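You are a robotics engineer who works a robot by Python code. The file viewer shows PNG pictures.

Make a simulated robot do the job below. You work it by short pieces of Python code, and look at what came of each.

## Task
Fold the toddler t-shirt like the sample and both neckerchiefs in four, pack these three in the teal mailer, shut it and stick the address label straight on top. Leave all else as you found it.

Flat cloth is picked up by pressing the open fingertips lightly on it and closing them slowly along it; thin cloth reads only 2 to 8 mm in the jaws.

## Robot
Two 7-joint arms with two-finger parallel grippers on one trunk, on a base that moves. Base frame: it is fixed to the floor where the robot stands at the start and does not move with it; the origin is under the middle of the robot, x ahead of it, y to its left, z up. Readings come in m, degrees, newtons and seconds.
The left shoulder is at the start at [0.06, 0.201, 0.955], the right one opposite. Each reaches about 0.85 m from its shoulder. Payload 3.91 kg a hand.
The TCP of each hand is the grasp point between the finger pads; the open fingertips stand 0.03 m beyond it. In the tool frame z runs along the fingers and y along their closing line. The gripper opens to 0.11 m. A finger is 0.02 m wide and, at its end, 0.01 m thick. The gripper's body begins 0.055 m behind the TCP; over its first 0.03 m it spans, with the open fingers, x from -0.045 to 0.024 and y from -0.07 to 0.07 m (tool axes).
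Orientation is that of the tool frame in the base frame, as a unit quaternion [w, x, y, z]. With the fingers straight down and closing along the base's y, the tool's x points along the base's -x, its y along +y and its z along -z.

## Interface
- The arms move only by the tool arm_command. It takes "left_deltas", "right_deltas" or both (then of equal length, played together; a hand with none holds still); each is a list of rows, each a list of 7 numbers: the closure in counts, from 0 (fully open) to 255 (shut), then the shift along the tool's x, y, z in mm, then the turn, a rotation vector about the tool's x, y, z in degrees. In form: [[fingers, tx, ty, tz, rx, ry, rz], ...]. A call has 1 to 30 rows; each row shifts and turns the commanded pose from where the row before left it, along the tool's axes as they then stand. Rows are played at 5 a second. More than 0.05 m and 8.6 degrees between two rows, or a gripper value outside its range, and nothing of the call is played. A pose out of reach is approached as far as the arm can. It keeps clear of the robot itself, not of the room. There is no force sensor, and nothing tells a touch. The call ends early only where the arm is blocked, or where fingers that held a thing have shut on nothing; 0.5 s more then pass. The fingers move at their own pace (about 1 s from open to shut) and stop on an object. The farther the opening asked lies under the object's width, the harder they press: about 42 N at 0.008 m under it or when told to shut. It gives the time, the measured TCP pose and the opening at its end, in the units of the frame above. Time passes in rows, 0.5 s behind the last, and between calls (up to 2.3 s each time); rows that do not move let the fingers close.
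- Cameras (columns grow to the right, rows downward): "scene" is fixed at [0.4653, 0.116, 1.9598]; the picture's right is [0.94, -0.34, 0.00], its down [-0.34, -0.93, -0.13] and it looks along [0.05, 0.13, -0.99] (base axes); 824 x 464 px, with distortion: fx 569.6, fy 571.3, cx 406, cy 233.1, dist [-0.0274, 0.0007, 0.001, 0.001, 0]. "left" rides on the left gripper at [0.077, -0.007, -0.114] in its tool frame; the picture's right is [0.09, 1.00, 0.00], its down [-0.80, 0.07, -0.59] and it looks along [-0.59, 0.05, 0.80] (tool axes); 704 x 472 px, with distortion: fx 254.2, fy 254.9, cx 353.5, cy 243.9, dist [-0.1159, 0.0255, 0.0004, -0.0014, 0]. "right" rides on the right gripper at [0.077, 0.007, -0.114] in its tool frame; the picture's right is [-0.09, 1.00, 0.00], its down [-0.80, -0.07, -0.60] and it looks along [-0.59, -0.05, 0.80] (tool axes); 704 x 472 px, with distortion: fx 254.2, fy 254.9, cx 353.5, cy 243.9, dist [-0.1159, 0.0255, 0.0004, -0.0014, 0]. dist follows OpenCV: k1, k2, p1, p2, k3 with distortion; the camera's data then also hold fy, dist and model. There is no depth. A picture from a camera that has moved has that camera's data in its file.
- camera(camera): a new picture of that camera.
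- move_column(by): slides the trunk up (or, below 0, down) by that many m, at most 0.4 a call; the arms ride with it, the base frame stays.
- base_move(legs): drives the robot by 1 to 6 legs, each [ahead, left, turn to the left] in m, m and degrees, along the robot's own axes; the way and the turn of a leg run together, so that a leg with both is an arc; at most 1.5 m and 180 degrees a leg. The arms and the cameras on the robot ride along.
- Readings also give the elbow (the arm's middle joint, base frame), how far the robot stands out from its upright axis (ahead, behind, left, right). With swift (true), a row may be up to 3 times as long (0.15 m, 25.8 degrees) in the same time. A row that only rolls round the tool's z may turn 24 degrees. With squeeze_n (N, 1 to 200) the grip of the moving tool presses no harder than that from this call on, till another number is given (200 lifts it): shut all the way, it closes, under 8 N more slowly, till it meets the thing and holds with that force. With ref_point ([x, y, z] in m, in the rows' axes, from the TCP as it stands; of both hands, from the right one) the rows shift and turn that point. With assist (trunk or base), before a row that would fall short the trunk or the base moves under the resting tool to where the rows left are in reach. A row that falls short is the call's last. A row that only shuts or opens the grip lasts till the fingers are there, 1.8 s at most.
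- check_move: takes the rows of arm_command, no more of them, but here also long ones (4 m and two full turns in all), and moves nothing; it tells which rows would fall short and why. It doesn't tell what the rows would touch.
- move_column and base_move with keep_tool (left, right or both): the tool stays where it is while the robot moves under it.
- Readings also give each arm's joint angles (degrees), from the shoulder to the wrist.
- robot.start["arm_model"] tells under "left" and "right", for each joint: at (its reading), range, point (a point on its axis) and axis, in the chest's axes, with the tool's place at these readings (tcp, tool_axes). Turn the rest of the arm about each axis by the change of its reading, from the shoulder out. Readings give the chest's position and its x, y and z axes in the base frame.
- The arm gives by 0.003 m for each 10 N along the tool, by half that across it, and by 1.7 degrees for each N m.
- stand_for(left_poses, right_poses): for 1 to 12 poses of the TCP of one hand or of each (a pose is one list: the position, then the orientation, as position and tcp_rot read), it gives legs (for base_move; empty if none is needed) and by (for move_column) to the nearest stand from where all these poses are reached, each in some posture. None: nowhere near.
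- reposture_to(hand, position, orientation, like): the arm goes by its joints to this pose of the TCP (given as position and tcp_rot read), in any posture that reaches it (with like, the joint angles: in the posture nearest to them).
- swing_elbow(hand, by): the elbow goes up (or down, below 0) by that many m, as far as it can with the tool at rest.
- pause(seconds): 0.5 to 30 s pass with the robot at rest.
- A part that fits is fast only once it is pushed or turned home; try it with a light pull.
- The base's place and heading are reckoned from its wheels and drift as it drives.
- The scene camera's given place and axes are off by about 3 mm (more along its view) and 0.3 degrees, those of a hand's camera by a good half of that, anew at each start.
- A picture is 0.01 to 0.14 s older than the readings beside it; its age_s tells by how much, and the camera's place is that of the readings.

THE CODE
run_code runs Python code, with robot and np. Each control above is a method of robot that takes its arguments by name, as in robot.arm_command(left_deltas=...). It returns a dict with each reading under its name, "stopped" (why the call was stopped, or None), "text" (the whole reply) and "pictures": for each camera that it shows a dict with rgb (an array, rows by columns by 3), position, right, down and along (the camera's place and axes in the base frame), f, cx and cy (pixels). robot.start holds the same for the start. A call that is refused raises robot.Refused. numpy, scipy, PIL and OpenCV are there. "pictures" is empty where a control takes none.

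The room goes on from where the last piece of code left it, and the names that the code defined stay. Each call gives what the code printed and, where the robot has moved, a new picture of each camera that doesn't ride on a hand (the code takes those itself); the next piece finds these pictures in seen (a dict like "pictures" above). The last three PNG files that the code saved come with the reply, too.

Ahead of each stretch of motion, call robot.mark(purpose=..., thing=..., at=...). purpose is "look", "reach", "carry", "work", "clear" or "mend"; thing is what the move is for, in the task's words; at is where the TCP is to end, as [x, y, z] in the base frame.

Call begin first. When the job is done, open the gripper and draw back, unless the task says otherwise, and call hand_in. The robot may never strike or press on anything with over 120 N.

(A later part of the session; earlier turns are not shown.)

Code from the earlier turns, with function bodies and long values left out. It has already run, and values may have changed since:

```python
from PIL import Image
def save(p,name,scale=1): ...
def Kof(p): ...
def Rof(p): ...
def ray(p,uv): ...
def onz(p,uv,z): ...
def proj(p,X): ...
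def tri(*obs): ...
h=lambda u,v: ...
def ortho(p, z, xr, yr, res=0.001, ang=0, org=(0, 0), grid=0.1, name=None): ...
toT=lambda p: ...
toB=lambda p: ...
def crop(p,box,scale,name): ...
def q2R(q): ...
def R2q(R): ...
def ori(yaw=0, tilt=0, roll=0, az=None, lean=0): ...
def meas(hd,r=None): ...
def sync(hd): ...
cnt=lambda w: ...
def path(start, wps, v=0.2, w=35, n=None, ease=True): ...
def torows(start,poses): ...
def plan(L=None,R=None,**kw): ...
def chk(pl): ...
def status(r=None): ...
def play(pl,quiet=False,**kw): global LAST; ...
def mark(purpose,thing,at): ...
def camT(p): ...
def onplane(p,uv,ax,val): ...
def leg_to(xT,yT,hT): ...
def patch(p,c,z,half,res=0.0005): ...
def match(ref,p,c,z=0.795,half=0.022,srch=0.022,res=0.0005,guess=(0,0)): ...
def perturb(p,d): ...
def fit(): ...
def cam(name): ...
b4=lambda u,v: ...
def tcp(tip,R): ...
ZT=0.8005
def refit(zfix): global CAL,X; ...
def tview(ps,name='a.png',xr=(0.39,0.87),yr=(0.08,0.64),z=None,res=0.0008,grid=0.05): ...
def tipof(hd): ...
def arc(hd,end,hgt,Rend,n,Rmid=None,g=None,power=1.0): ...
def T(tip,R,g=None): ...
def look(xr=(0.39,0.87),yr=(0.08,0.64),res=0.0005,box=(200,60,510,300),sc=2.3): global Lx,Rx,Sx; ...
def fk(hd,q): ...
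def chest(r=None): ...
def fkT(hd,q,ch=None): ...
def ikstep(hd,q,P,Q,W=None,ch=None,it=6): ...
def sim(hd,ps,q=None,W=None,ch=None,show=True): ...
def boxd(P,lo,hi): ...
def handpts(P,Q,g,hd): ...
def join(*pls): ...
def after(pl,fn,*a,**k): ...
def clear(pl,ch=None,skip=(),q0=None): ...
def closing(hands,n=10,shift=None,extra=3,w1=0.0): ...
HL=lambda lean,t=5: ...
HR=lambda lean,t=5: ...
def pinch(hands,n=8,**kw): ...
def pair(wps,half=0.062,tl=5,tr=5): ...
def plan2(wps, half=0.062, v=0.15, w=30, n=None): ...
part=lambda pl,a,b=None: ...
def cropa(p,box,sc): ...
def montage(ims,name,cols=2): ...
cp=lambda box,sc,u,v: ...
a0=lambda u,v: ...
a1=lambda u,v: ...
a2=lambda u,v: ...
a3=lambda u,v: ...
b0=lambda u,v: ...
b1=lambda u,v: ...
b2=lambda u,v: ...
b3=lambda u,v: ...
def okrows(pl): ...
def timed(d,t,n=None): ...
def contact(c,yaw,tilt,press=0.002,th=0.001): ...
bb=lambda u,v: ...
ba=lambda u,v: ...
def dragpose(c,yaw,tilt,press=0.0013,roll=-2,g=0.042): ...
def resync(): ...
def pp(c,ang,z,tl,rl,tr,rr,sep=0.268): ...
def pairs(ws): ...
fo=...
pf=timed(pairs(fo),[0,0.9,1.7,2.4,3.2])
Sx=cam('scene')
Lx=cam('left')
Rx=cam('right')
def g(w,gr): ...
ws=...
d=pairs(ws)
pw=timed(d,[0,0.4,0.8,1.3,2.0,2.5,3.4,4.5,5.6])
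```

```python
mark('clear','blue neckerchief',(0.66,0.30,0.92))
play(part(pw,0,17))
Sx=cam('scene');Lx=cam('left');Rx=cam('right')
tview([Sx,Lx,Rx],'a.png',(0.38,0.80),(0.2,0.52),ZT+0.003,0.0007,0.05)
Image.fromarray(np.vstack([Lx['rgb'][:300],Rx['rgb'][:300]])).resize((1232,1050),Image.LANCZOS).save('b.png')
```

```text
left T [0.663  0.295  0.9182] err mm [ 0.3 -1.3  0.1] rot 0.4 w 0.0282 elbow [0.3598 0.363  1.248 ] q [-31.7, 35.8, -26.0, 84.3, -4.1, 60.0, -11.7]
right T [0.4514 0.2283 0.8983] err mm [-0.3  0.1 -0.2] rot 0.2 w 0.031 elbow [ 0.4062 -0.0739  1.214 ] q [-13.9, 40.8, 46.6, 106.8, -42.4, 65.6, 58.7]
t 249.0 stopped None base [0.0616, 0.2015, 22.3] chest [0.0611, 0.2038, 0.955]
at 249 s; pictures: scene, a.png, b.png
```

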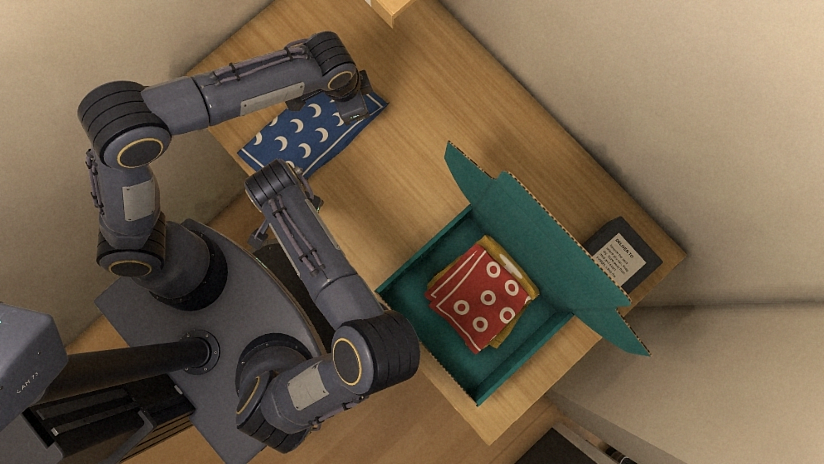

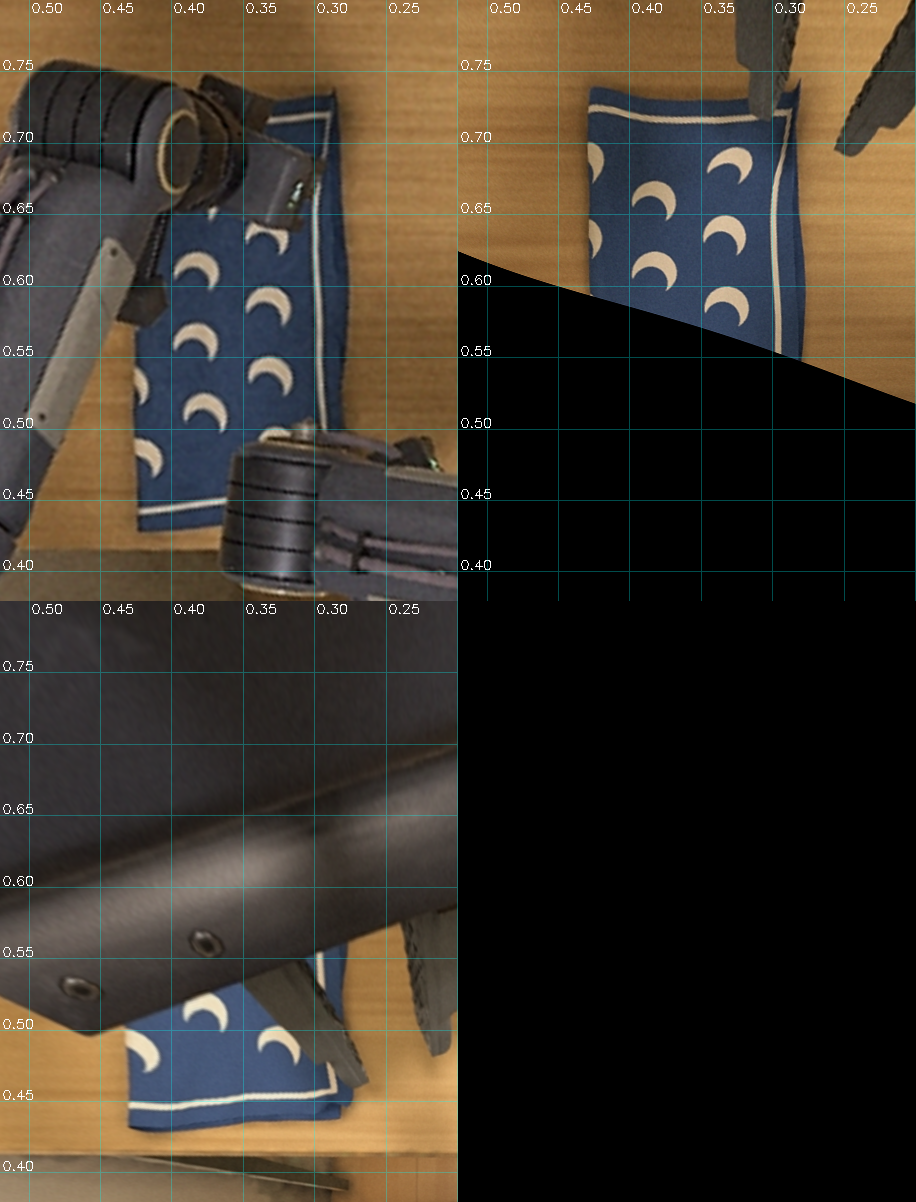

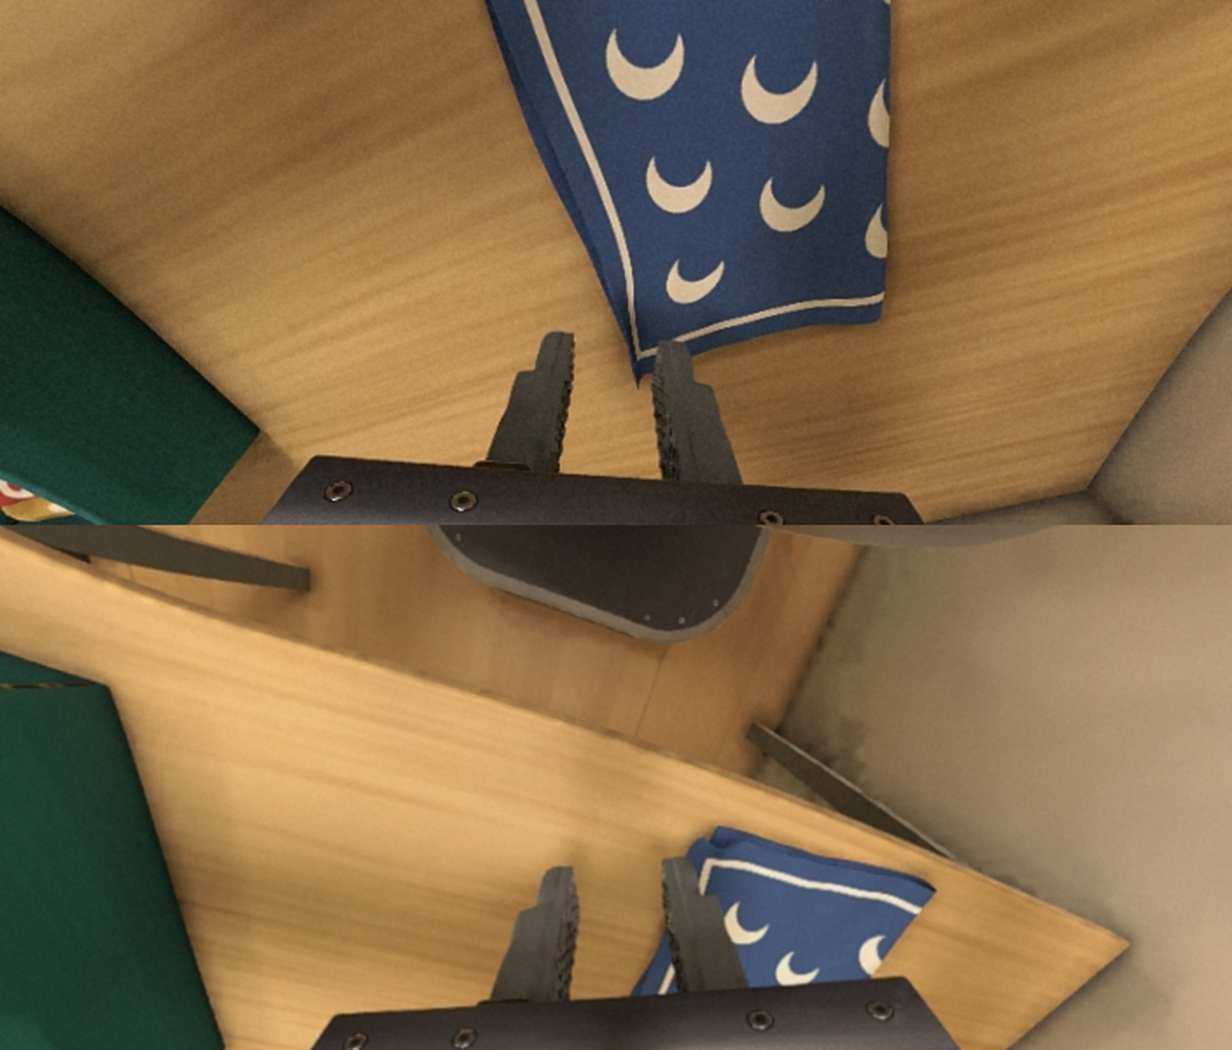

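```python
mark('reach','blue neckerchief',(0.46,0.355,0.89))
play(part(pw,17,29))
Sx=cam('scene');Lx=cam('left');Rx=cam('right')
tview([Sx,Lx,Rx],'a.png',(0.38,0.78),(0.22,0.50),ZT+0.003,0.0006,0.05)
Image.fromarray(np.vstack([Lx['rgb'][:300],Rx['rgb'][:300]])).resize((1232,1050),Image.LANCZOS).save('b.png')
```

```text
left T [0.4618 0.4074 0.8903] err mm [ 0.8 -0.2  0.4] rot 0.4 w 0.0371 elbow [0.203  0.4788 1.274 ] q [-19.4, 1.9, -21.5, 124.9, -18.0, 51.8, -81.5]
right T [0.461  0.2993 0.89  ] err mm [ 0.  -0.5  0.2] rot 0.3 w 0.0378 elbow [ 0.4605 -0.0281  1.16  ] q [-16.1, 56.1, 55.9, 97.3, -56.1, 71.9, 2.5]
t 252.6 stopped None base [0.0616, 0.2016, 22.3] chest [0.0604, 0.2042, 0.9556]
at 253 s; pictures: scene, a.png, b.png
```

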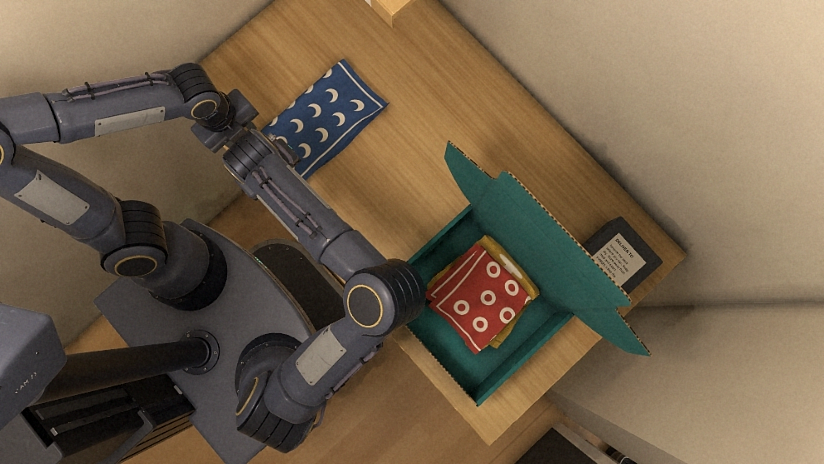

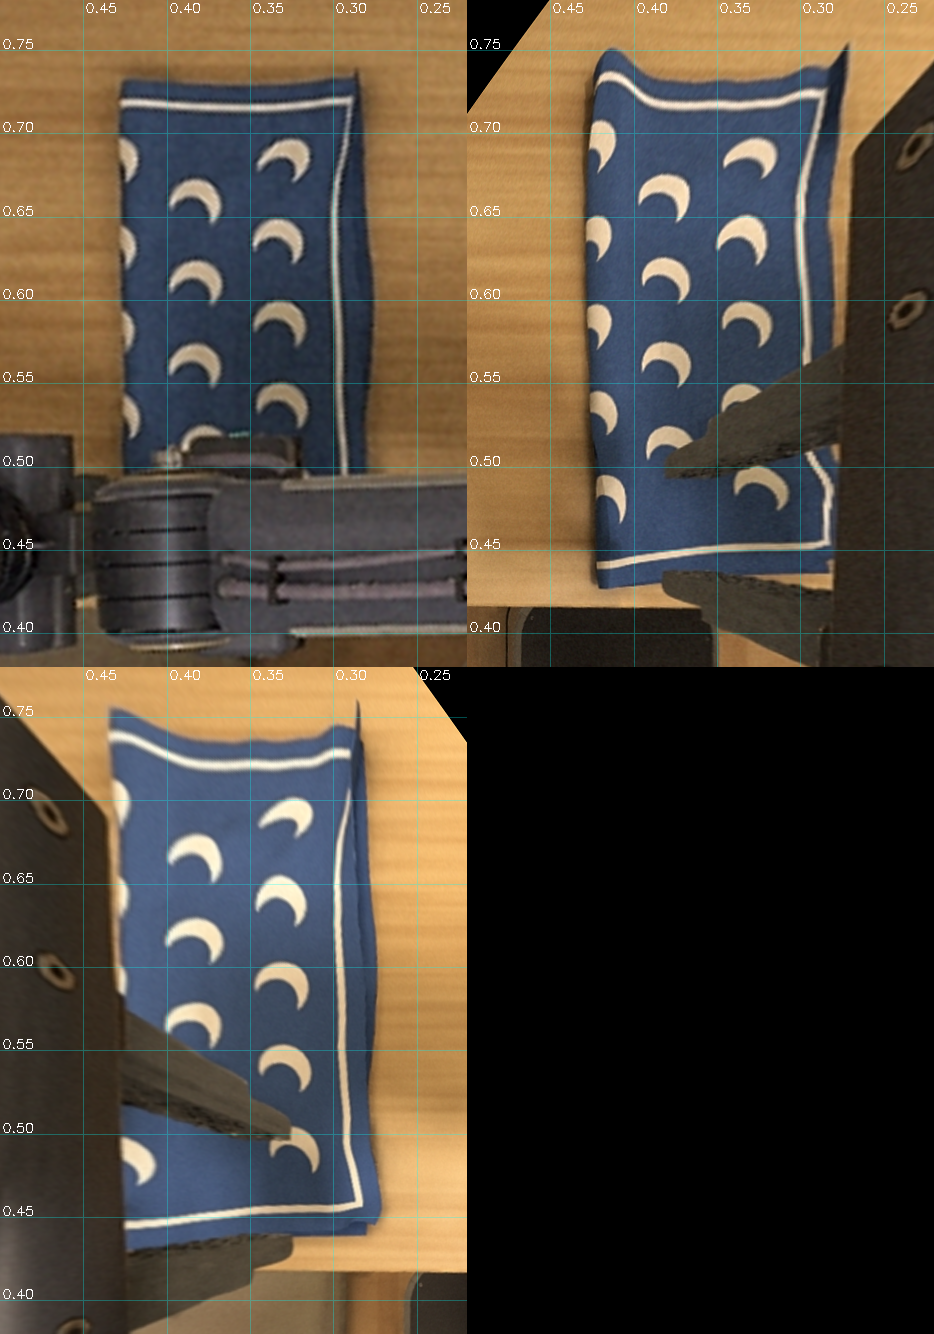

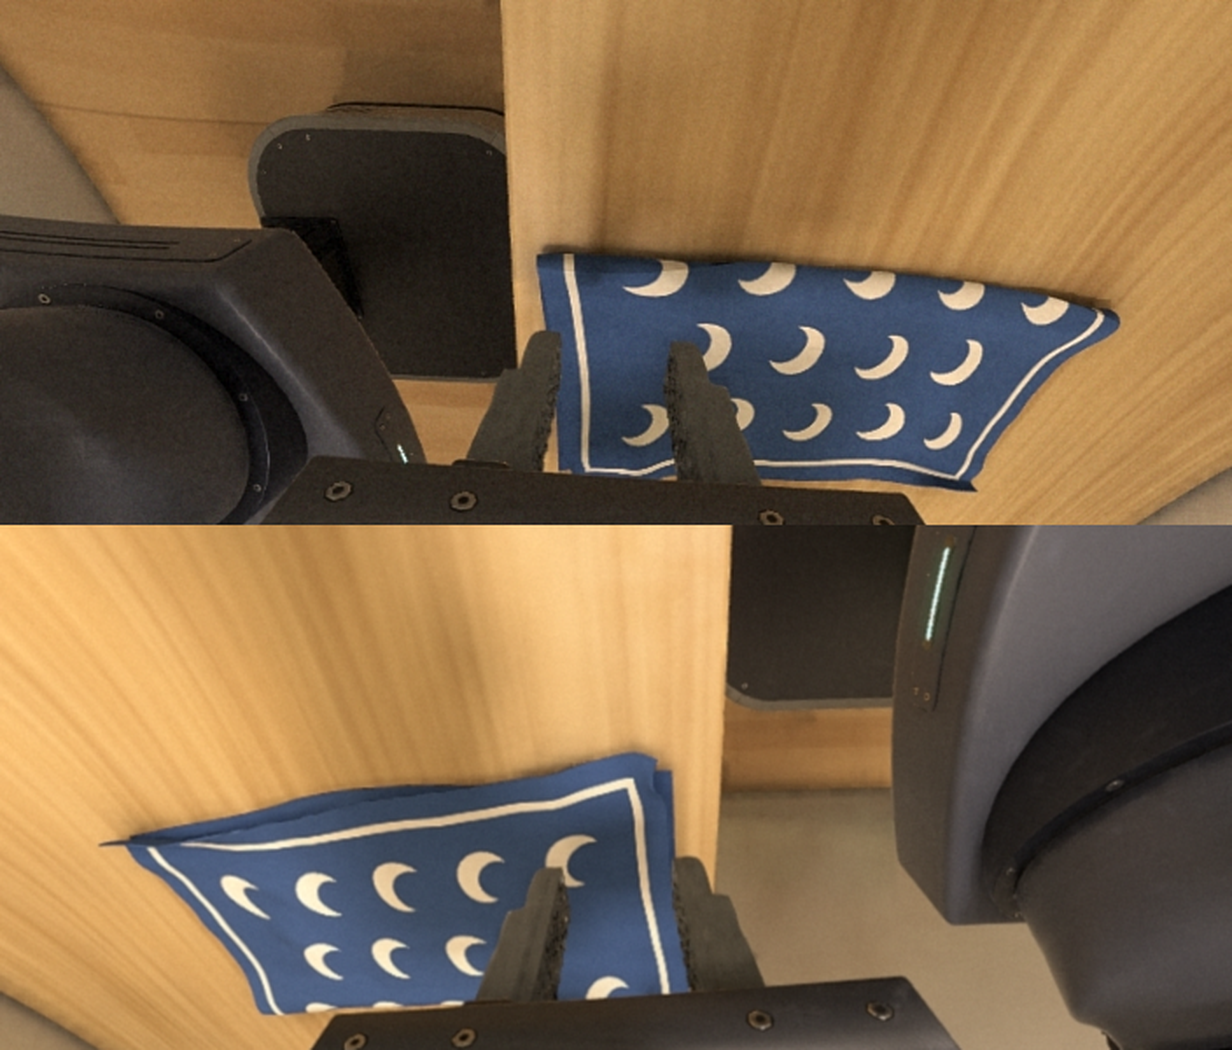

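```python
resync()
d=dict(L=[T((0.449,0.406,0.82),HL(2,5),0.039),T((0.4465,0.406,0.8035),HL(2,5),0.039),T((0.4465,0.406,0.8005),HL(2,5),0.039)],
       R=[T((0.457,0.303,0.82),HR(2,6),0.039),T((0.4555,0.303,0.8035),HR(2,6),0.039),T((0.4555,0.303,0.8005),HR(2,6),0.039)])
pl=timed(d,[0,0.7,1.3,1.7]);clear(pl)
mark('reach','blue neckerchief',(0.451,0.355,0.83))
play(pl)
Lx=cam('left');Rx=cam('right')
montage([cropa(Lx,(220,90,480,290),3),cropa(Rx,(220,90,480,290),3)],'b.png')
```

```text
left end q [-16.   9. -24. 132. -18.  37. -84.] elbow [0.2431 0.4685 1.2742] max elbow y 0.478 wrist [0.4383 0.4265 1.0345] err 0.0000
    {'tipZ': (-2, 9)}
right end q [-16.  61.  51. 101. -62.  65.   6.] elbow [ 0.4756 -0.0145  1.1375] max elbow y -0.014 wrist [0.4474 0.2785 1.0341] err 0.0000
    {'tipZ': (-2, 9)}
    arms apart 28 0
left T [0.4456 0.4083 0.8318] err mm [ 0.1 -0.3  1.4] rot 0.4 w 0.0371 elbow [0.2391 0.4695 1.275 ] q [-15.4, 8.3, -23.7, 132.3, -18.5, 37.1, -83.8]
right T [0.4539 0.3009 0.8328] err mm [-0.5  1.   2.5] rot 0.2 w 0.0378 elbow [ 0.4716 -0.0142  1.143 ] q [-16.9, 60.3, 50.5, 101.4, -61.3, 64.3, 6.5]
t 254.8 stopped None base [0.0616, 0.2016, 22.3] chest [0.06, 0.2039, 0.9558]
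at 255 s; pictures: scene, b.png
```

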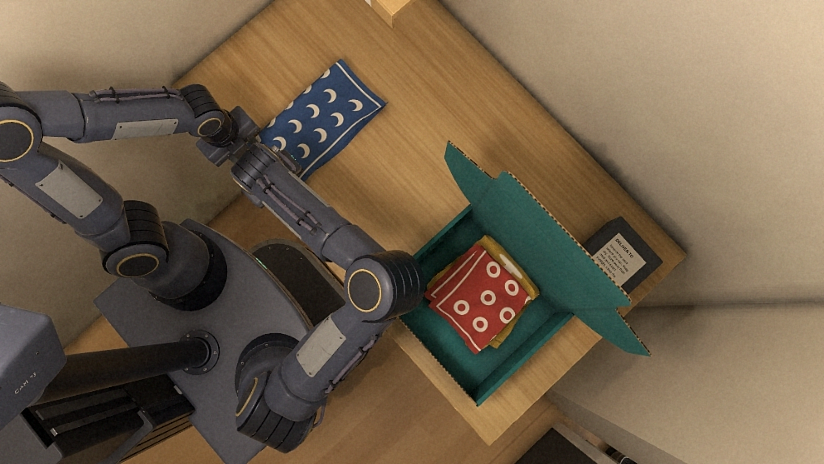

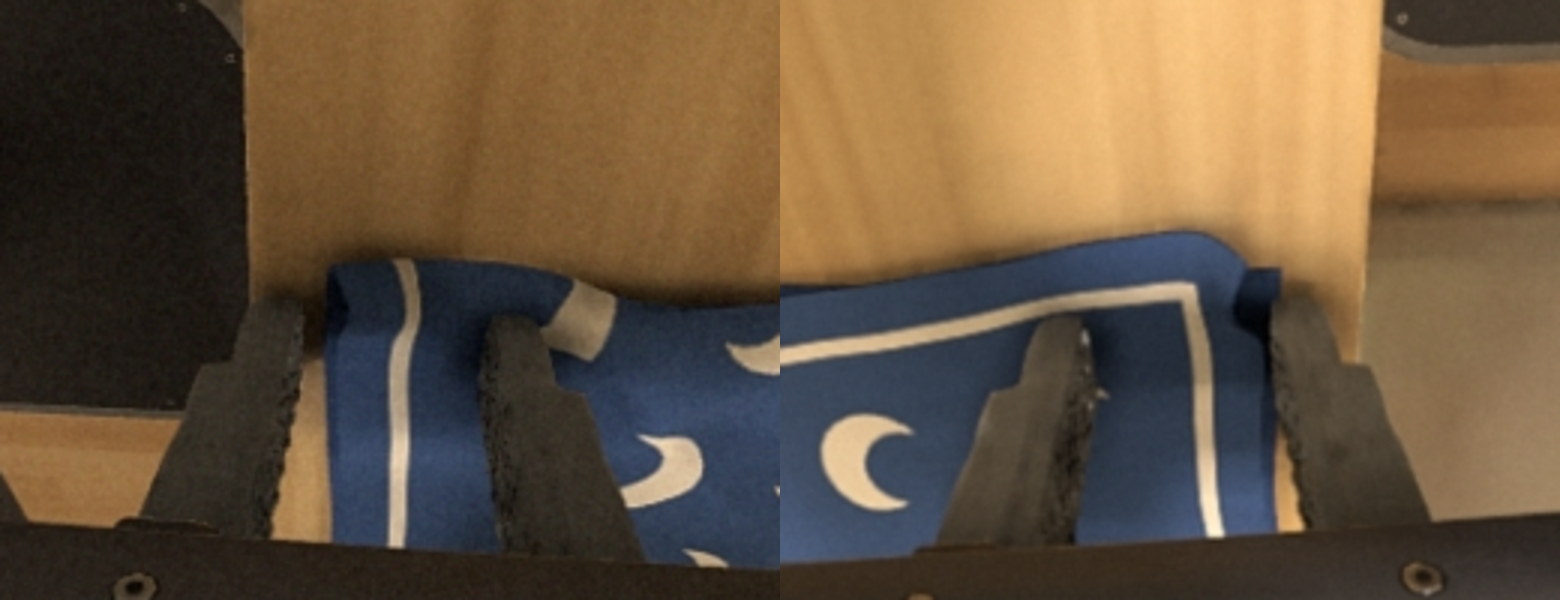

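```python
mark('work','blue neckerchief',(0.456,0.355,0.83))
pinch(['left','right'],n=8,shift={'left':(0.005,0,0),'right':(0.005,0,0)})
Lx=cam('left');Rx=cam('right');Sx=cam('scene')
montage([cropa(Lx,(220,90,480,290),3),cropa(Rx,(220,90,480,290),3)],'b.png')
tview([Sx,Lx,Rx],'a.png',(0.38,0.78),(0.22,0.50),ZT+0.003,0.0007,0.05)
```

```text
left T [0.4494 0.4078 0.8322] err mm [-1.  -0.8  1.4] rot 0.2 w 0.0038 elbow [0.2428 0.4679 1.274 ] q [-15.6, 8.9, -23.4, 131.4, -18.5, 37.8, -83.5]
right T [0.4579 0.3014 0.8331] err mm [-1.5  1.6  2.4] rot 0.5 w 0.0032 elbow [ 0.4744 -0.0154  1.138 ] q [-16.3, 60.8, 51.1, 100.5, -61.3, 65.0, 5.9]
t 264.6 stopped None base [0.0616, 0.2015, 22.3] chest [0.0599, 0.2038, 0.9548]
at 265 s; pictures: scene, b.png, a.png
```

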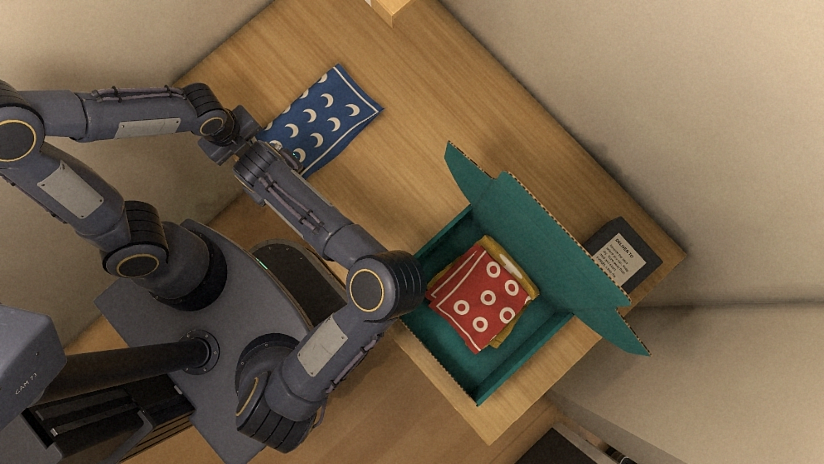

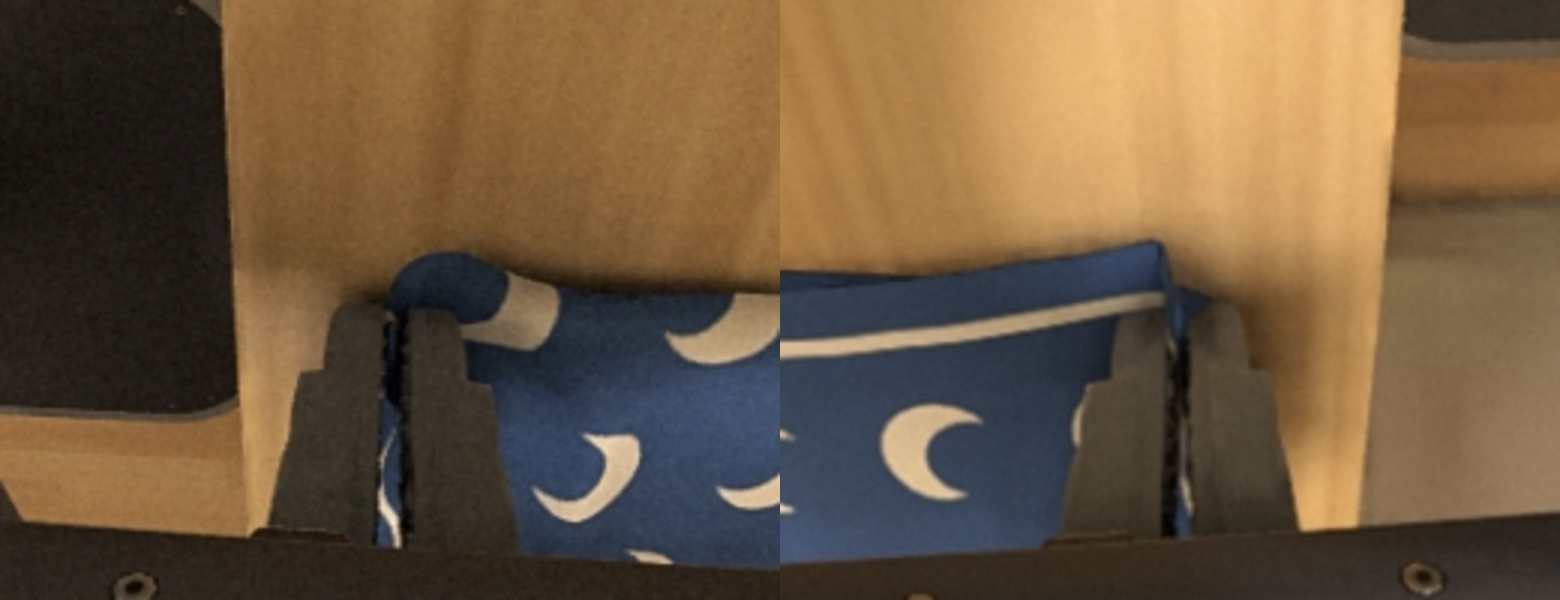

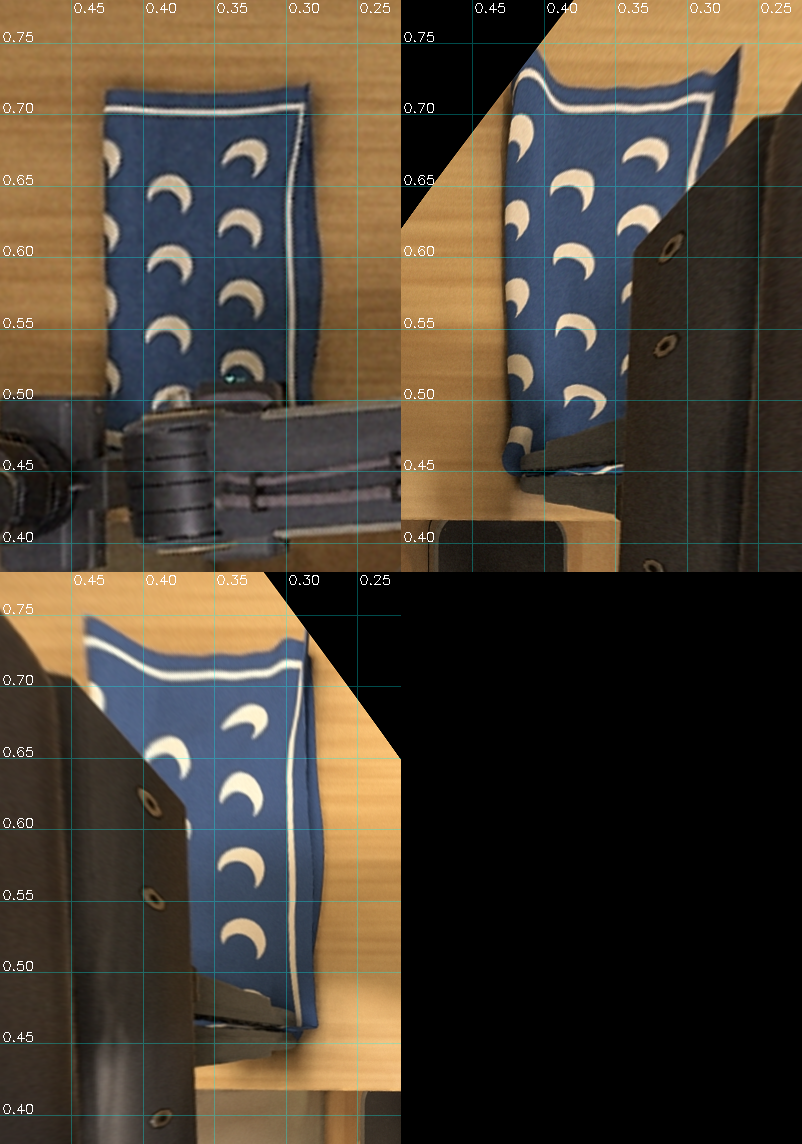

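```python
print(tipof('left'),tipof('right'))
```

```text
[0.4515 0.406  0.8009] [0.4605 0.303  0.8009]
at 265 s; pictures: none, as the robot has not moved
```

```python
pa=dict(left=arc('left',(0.682,0.406,0.8165),0.098,HL(-4,5),18),right=arc('right',(0.685,0.303,0.8165),0.098,HR(-4,6),18))
print(okrows(pa));clear(pa)
mark('work','blue neckerchief',(0.684,0.355,0.846))
play(part(pa,0,8))
Lx=cam('left');Rx=cam('right');Sx=cam('scene')
montage([cropa(Lx,(120,60,600,360),2),cropa(Rx,(120,60,600,360),2)],'b.png',1)
```

```text
True
left end q [ -8.  44. -18.  74.  -3.  66. -93.] elbow [0.4225 0.4214 1.1958] max elbow y 0.473 wrist [0.6983 0.4265 1.05  ] err 0.0000
    {'tipZ': (10, 0), 'shelf': (23, 15)}
right end q [-17.  79.  50.  42. -58.  88. -38.] elbow [0.5072 0.0343 1.0511] max elbow y 0.034 wrist [0.7013 0.2785 1.0496] err 0.0000
    {'tipZ': (10, 0), 'shelf': (21, 15)}
    arms apart 29 17
left T [0.5496 0.4081 0.9339] err mm [-0.2 -0.5 -0.2] rot 0.4 w 0.0038 elbow [0.2683 0.4511 1.273 ] q [-21.1, 14.0, -23.5, 102.9, -10.5, 64.5, -87.3]
right T [0.555  0.3006 0.9344] err mm [-1.3  0.7  0.3] rot 0.1 w 0.0029 elbow [ 0.4713 -0.0228  1.143 ] q [-15.4, 59.5, 55.7, 75.3, -52.6, 83.6, -15.5]
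t 266.7 stopped None base [0.0616, 0.2015, 22.3] chest [0.0607, 0.2043, 0.9549]
at 267 s; pictures: scene, b.png
```

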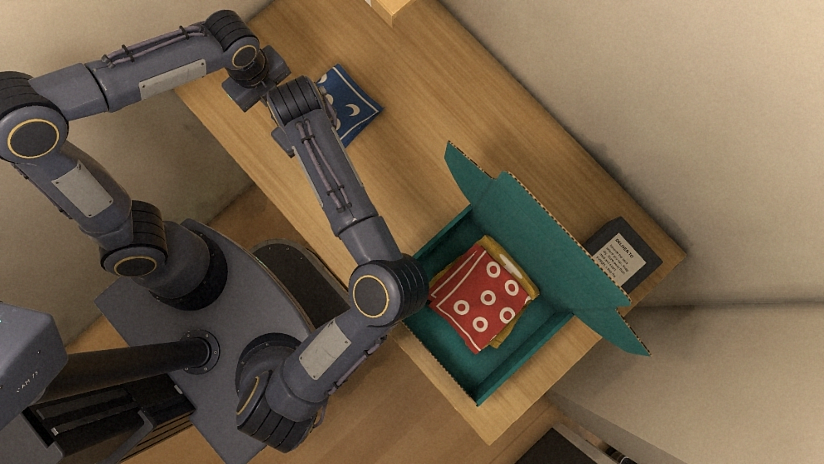

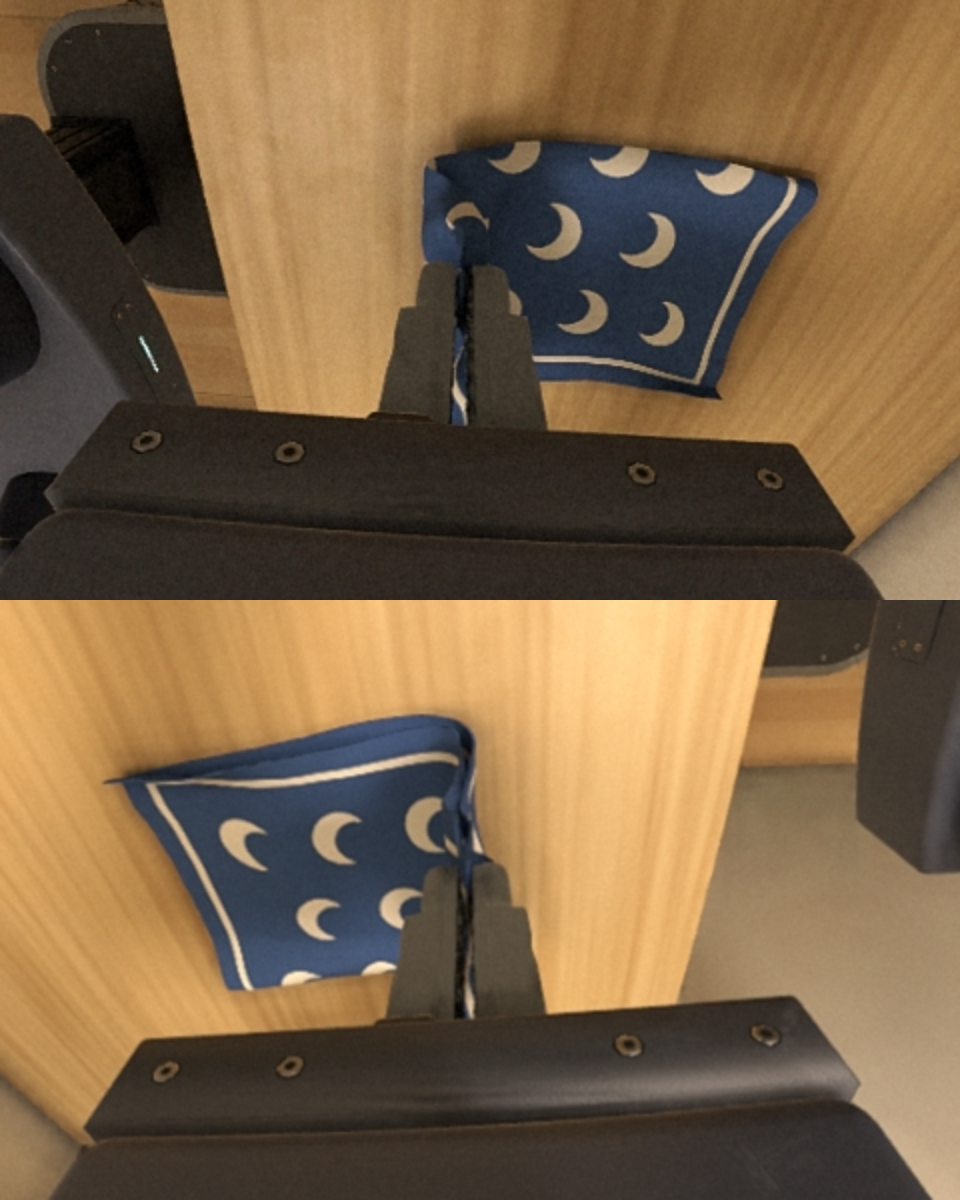

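```python
play(part(pa,8,18))
Lx=cam('left');Rx=cam('right');Sx=cam('scene')
montage([cropa(Lx,(120,60,600,300),2.5),cropa(Rx,(120,60,600,300),2.5)],'b.png',1)
tview([Lx,Rx],'a.png',(0.5,0.78),(0.22,0.50),ZT+0.006,0.0005,0.05)
```

```text
left T [0.6837 0.4079 0.8461] err mm [-0.4 -0.7 -0.2] rot 0.5 w 0.0038 elbow [0.4189 0.4177 1.2   ] q [-8.9, 42.8, -19.3, 75.5, -2.5, 65.3, -94.1]
right T [0.687  0.3007 0.8464] err mm [-0.1  0.9  0.1] rot 0.5 w 0.0029 elbow [0.5062 0.031  1.057 ] q [-17.4, 77.6, 49.2, 43.8, -56.6, 86.3, -37.5]
t 269.3 stopped None base [0.0616, 0.2016, 22.3] chest [0.0614, 0.2047, 0.9544]
at 269 s; pictures: scene, b.png, a.png
```

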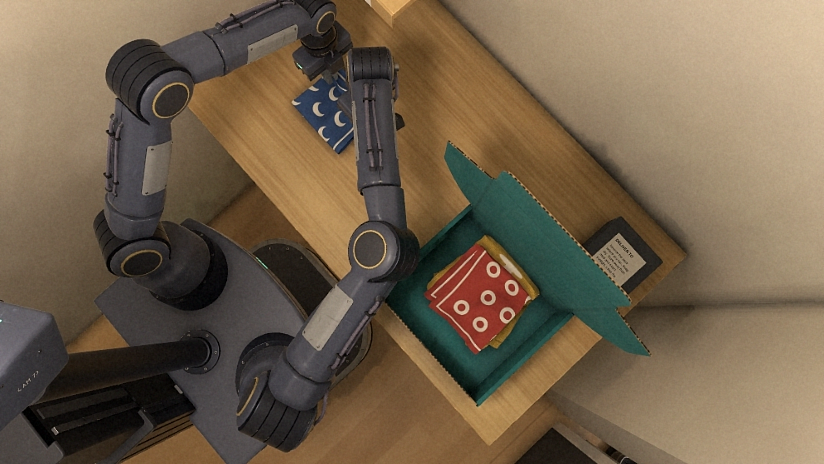

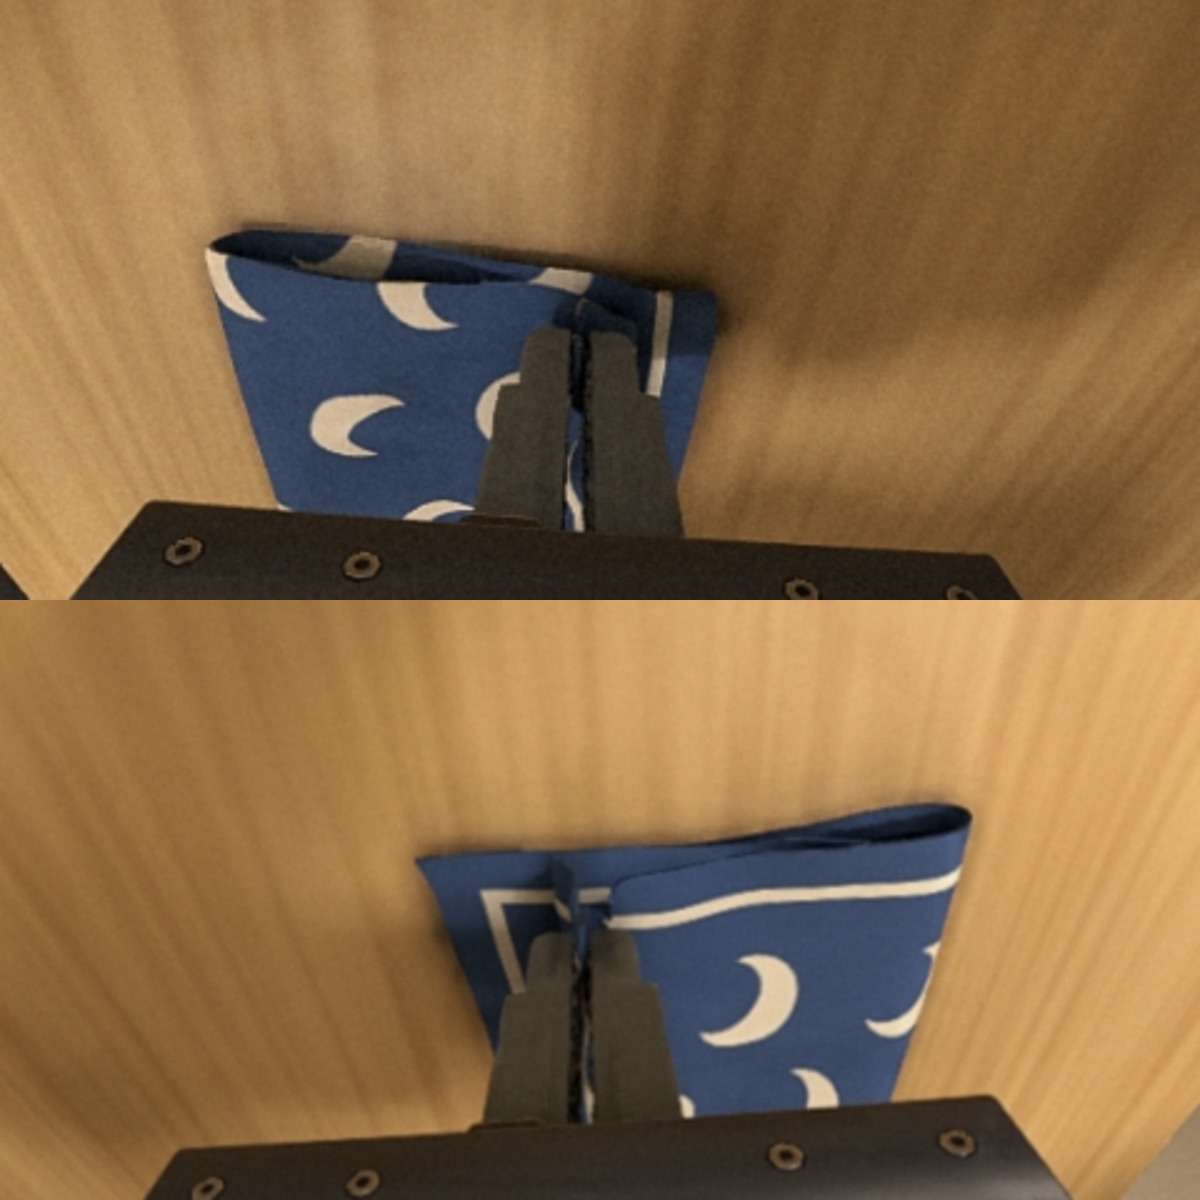

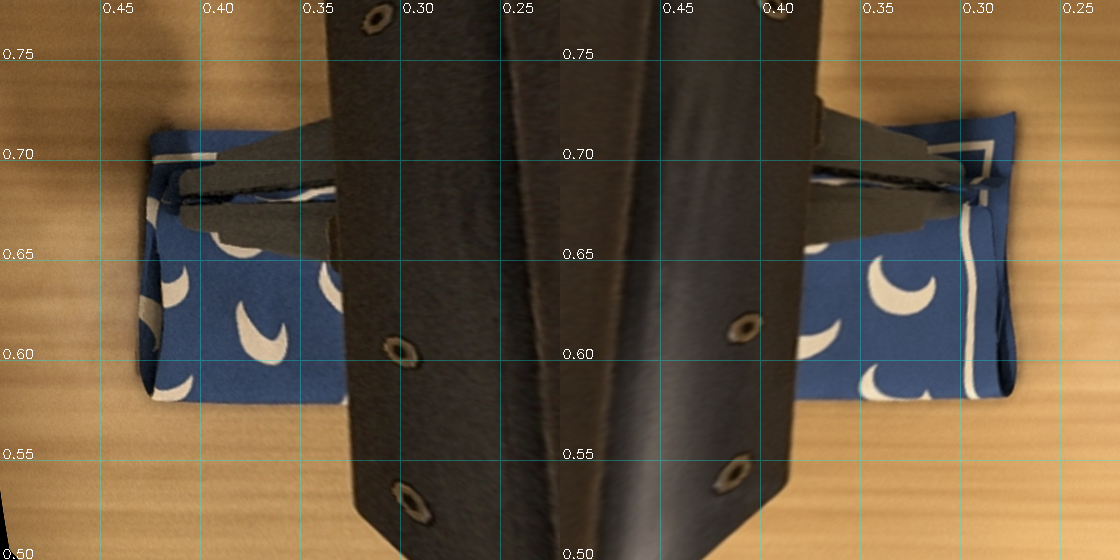

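```python
resync()
ws=[(0.684,0.8185,-3,0.024),(0.684,0.8185,-2,0.024),(0.705,0.8135,4,0.024),(0.739,0.812,12,0.024),(0.748,0.83,14,0.026),(0.72,0.865,11,0.032),(0.65,0.875,6,0.039),(0.60,0.858,4,0.039)]
d=dict(L=[T((x-0.0015,0.406,z),HL(l,5),gr) for x,z,l,gr in ws],R=[T((x+0.0015,0.303,z),HR(l,6),gr) for x,z,l,gr in ws])
pw=timed(d,[0,0.4,0.8,1.3,2.0,2.4,3.0,3.6,4.3])
clear(pw);chk(pw)
```

```text
left end q [-16.  23. -22. 100.  -8.  53. -91.] elbow [0.3195 0.4403 1.2594] max elbow y 0.440 wrist [0.5821 0.4265 1.0915] err 0.0000
    {'tipZ': (7, 9), 'shelf': (24, 13)}
right end q [-15.  63.  50.  74. -58.  77. -19.] elbow [ 0.4842 -0.0149  1.124 ] max elbow y 0.034 wrist [0.5852 0.2785 1.0911] err 0.0000
    {'tipZ': (6, 9), 'shelf': (21, 13)}
    arms apart 28 0
rows [23, 23] every row is in reach
at 269 s; pictures: scene
```

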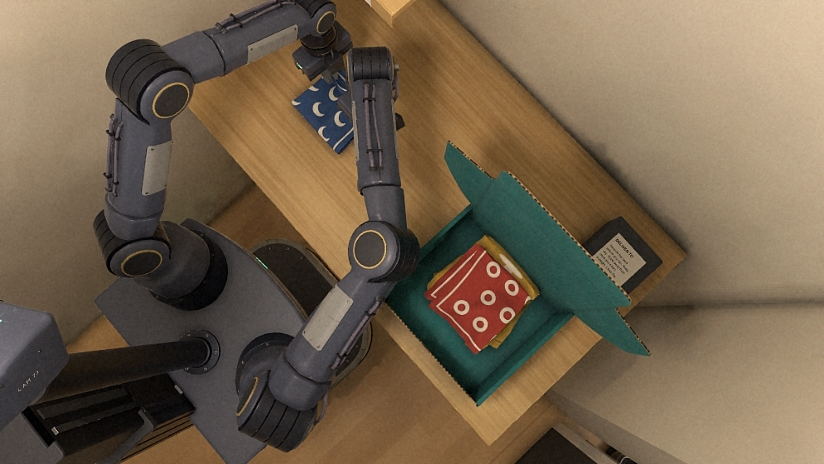

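```python
mark('clear','blue neckerchief',(0.745,0.355,0.86))
play(part(pw,0,13),quiet=True)
mark('reach','blue neckerchief',(0.60,0.355,0.888))
play(part(pw,13,23))
Lx=cam('left');Rx=cam('right');Sx=cam('scene')
montage([cropa(Lx,(120,60,600,300),2.5),cropa(Rx,(120,60,600,300),2.5)],'b.png',1)
tview([Sx,Lx,Rx],'a.png',(0.53,0.78),(0.24,0.47),ZT+0.006,0.0005,0.05)
```

```text
left T [0.5962 0.4092 0.8874] err mm [-0.2  0.5 -0.4] rot 0.2 w 0.0378 elbow [0.3171 0.4409 1.261 ] q [-15.5, 22.6, -21.7, 100.7, -7.9, 53.0, -90.6]
right T [0.5997 0.2994 0.8875] err mm [ 0.3 -0.5 -0.3] rot 0.3 w 0.0378 elbow [ 0.4844 -0.0173  1.122 ] q [-14.4, 63.8, 51.4, 73.8, -59.3, 77.6, -18.0]
t 275.1 stopped None base [0.0616, 0.2016, 22.3] chest [0.0609, 0.2045, 0.9557]
at 275 s; pictures: scene, b.png, a.png
```

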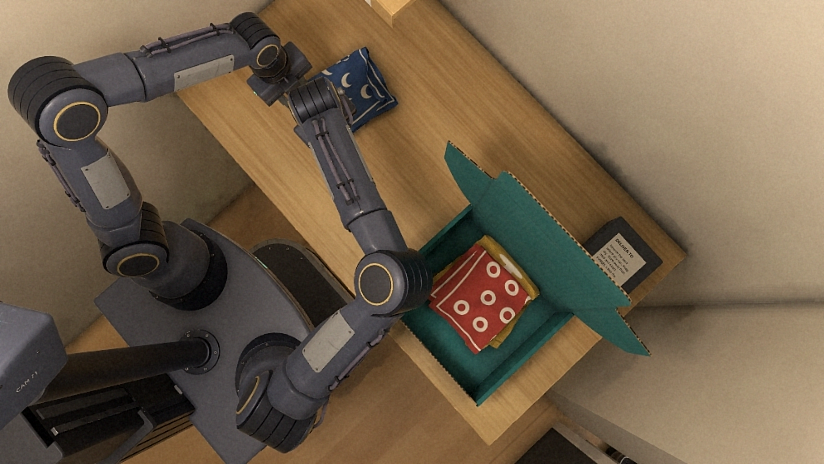

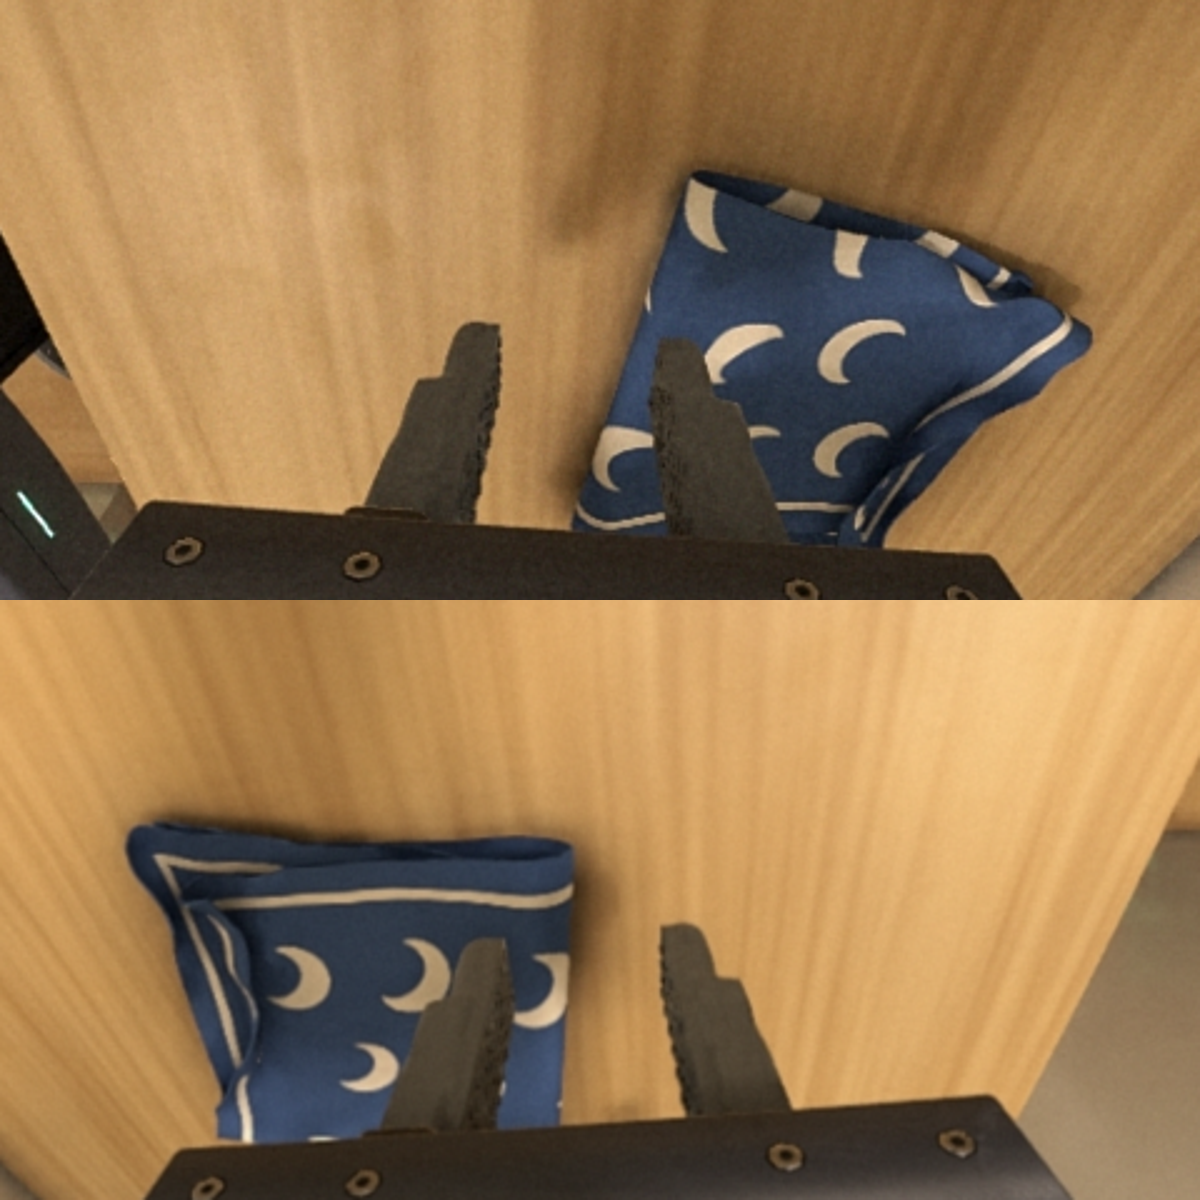

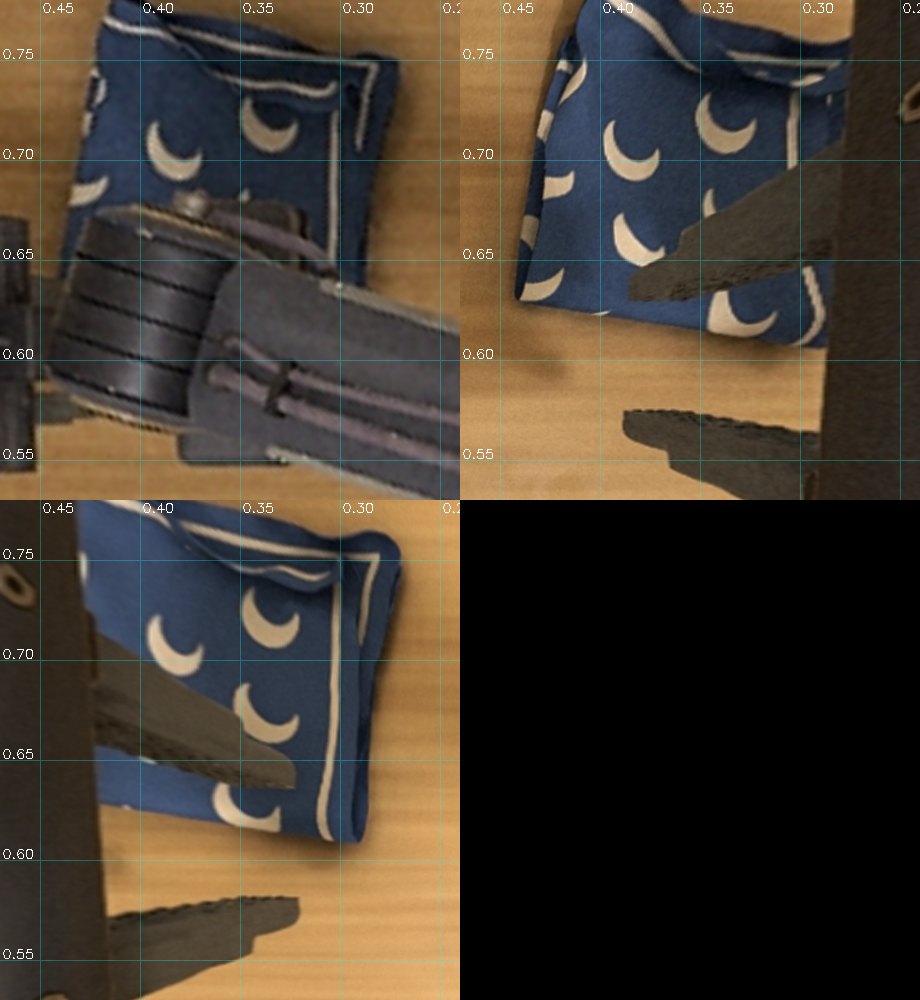

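```python
montage([cropa(Sx,(310,35,410,135),8),cropa(Rx,(160,135,290,285),5.33)],'b.png',2)
tview([Sx,Rx],'a.png',(0.58,0.82),(0.24,0.47),ZT+0.010,0.0004,0.05)
```

```text
at 275 s; pictures: b.png, a.png
```

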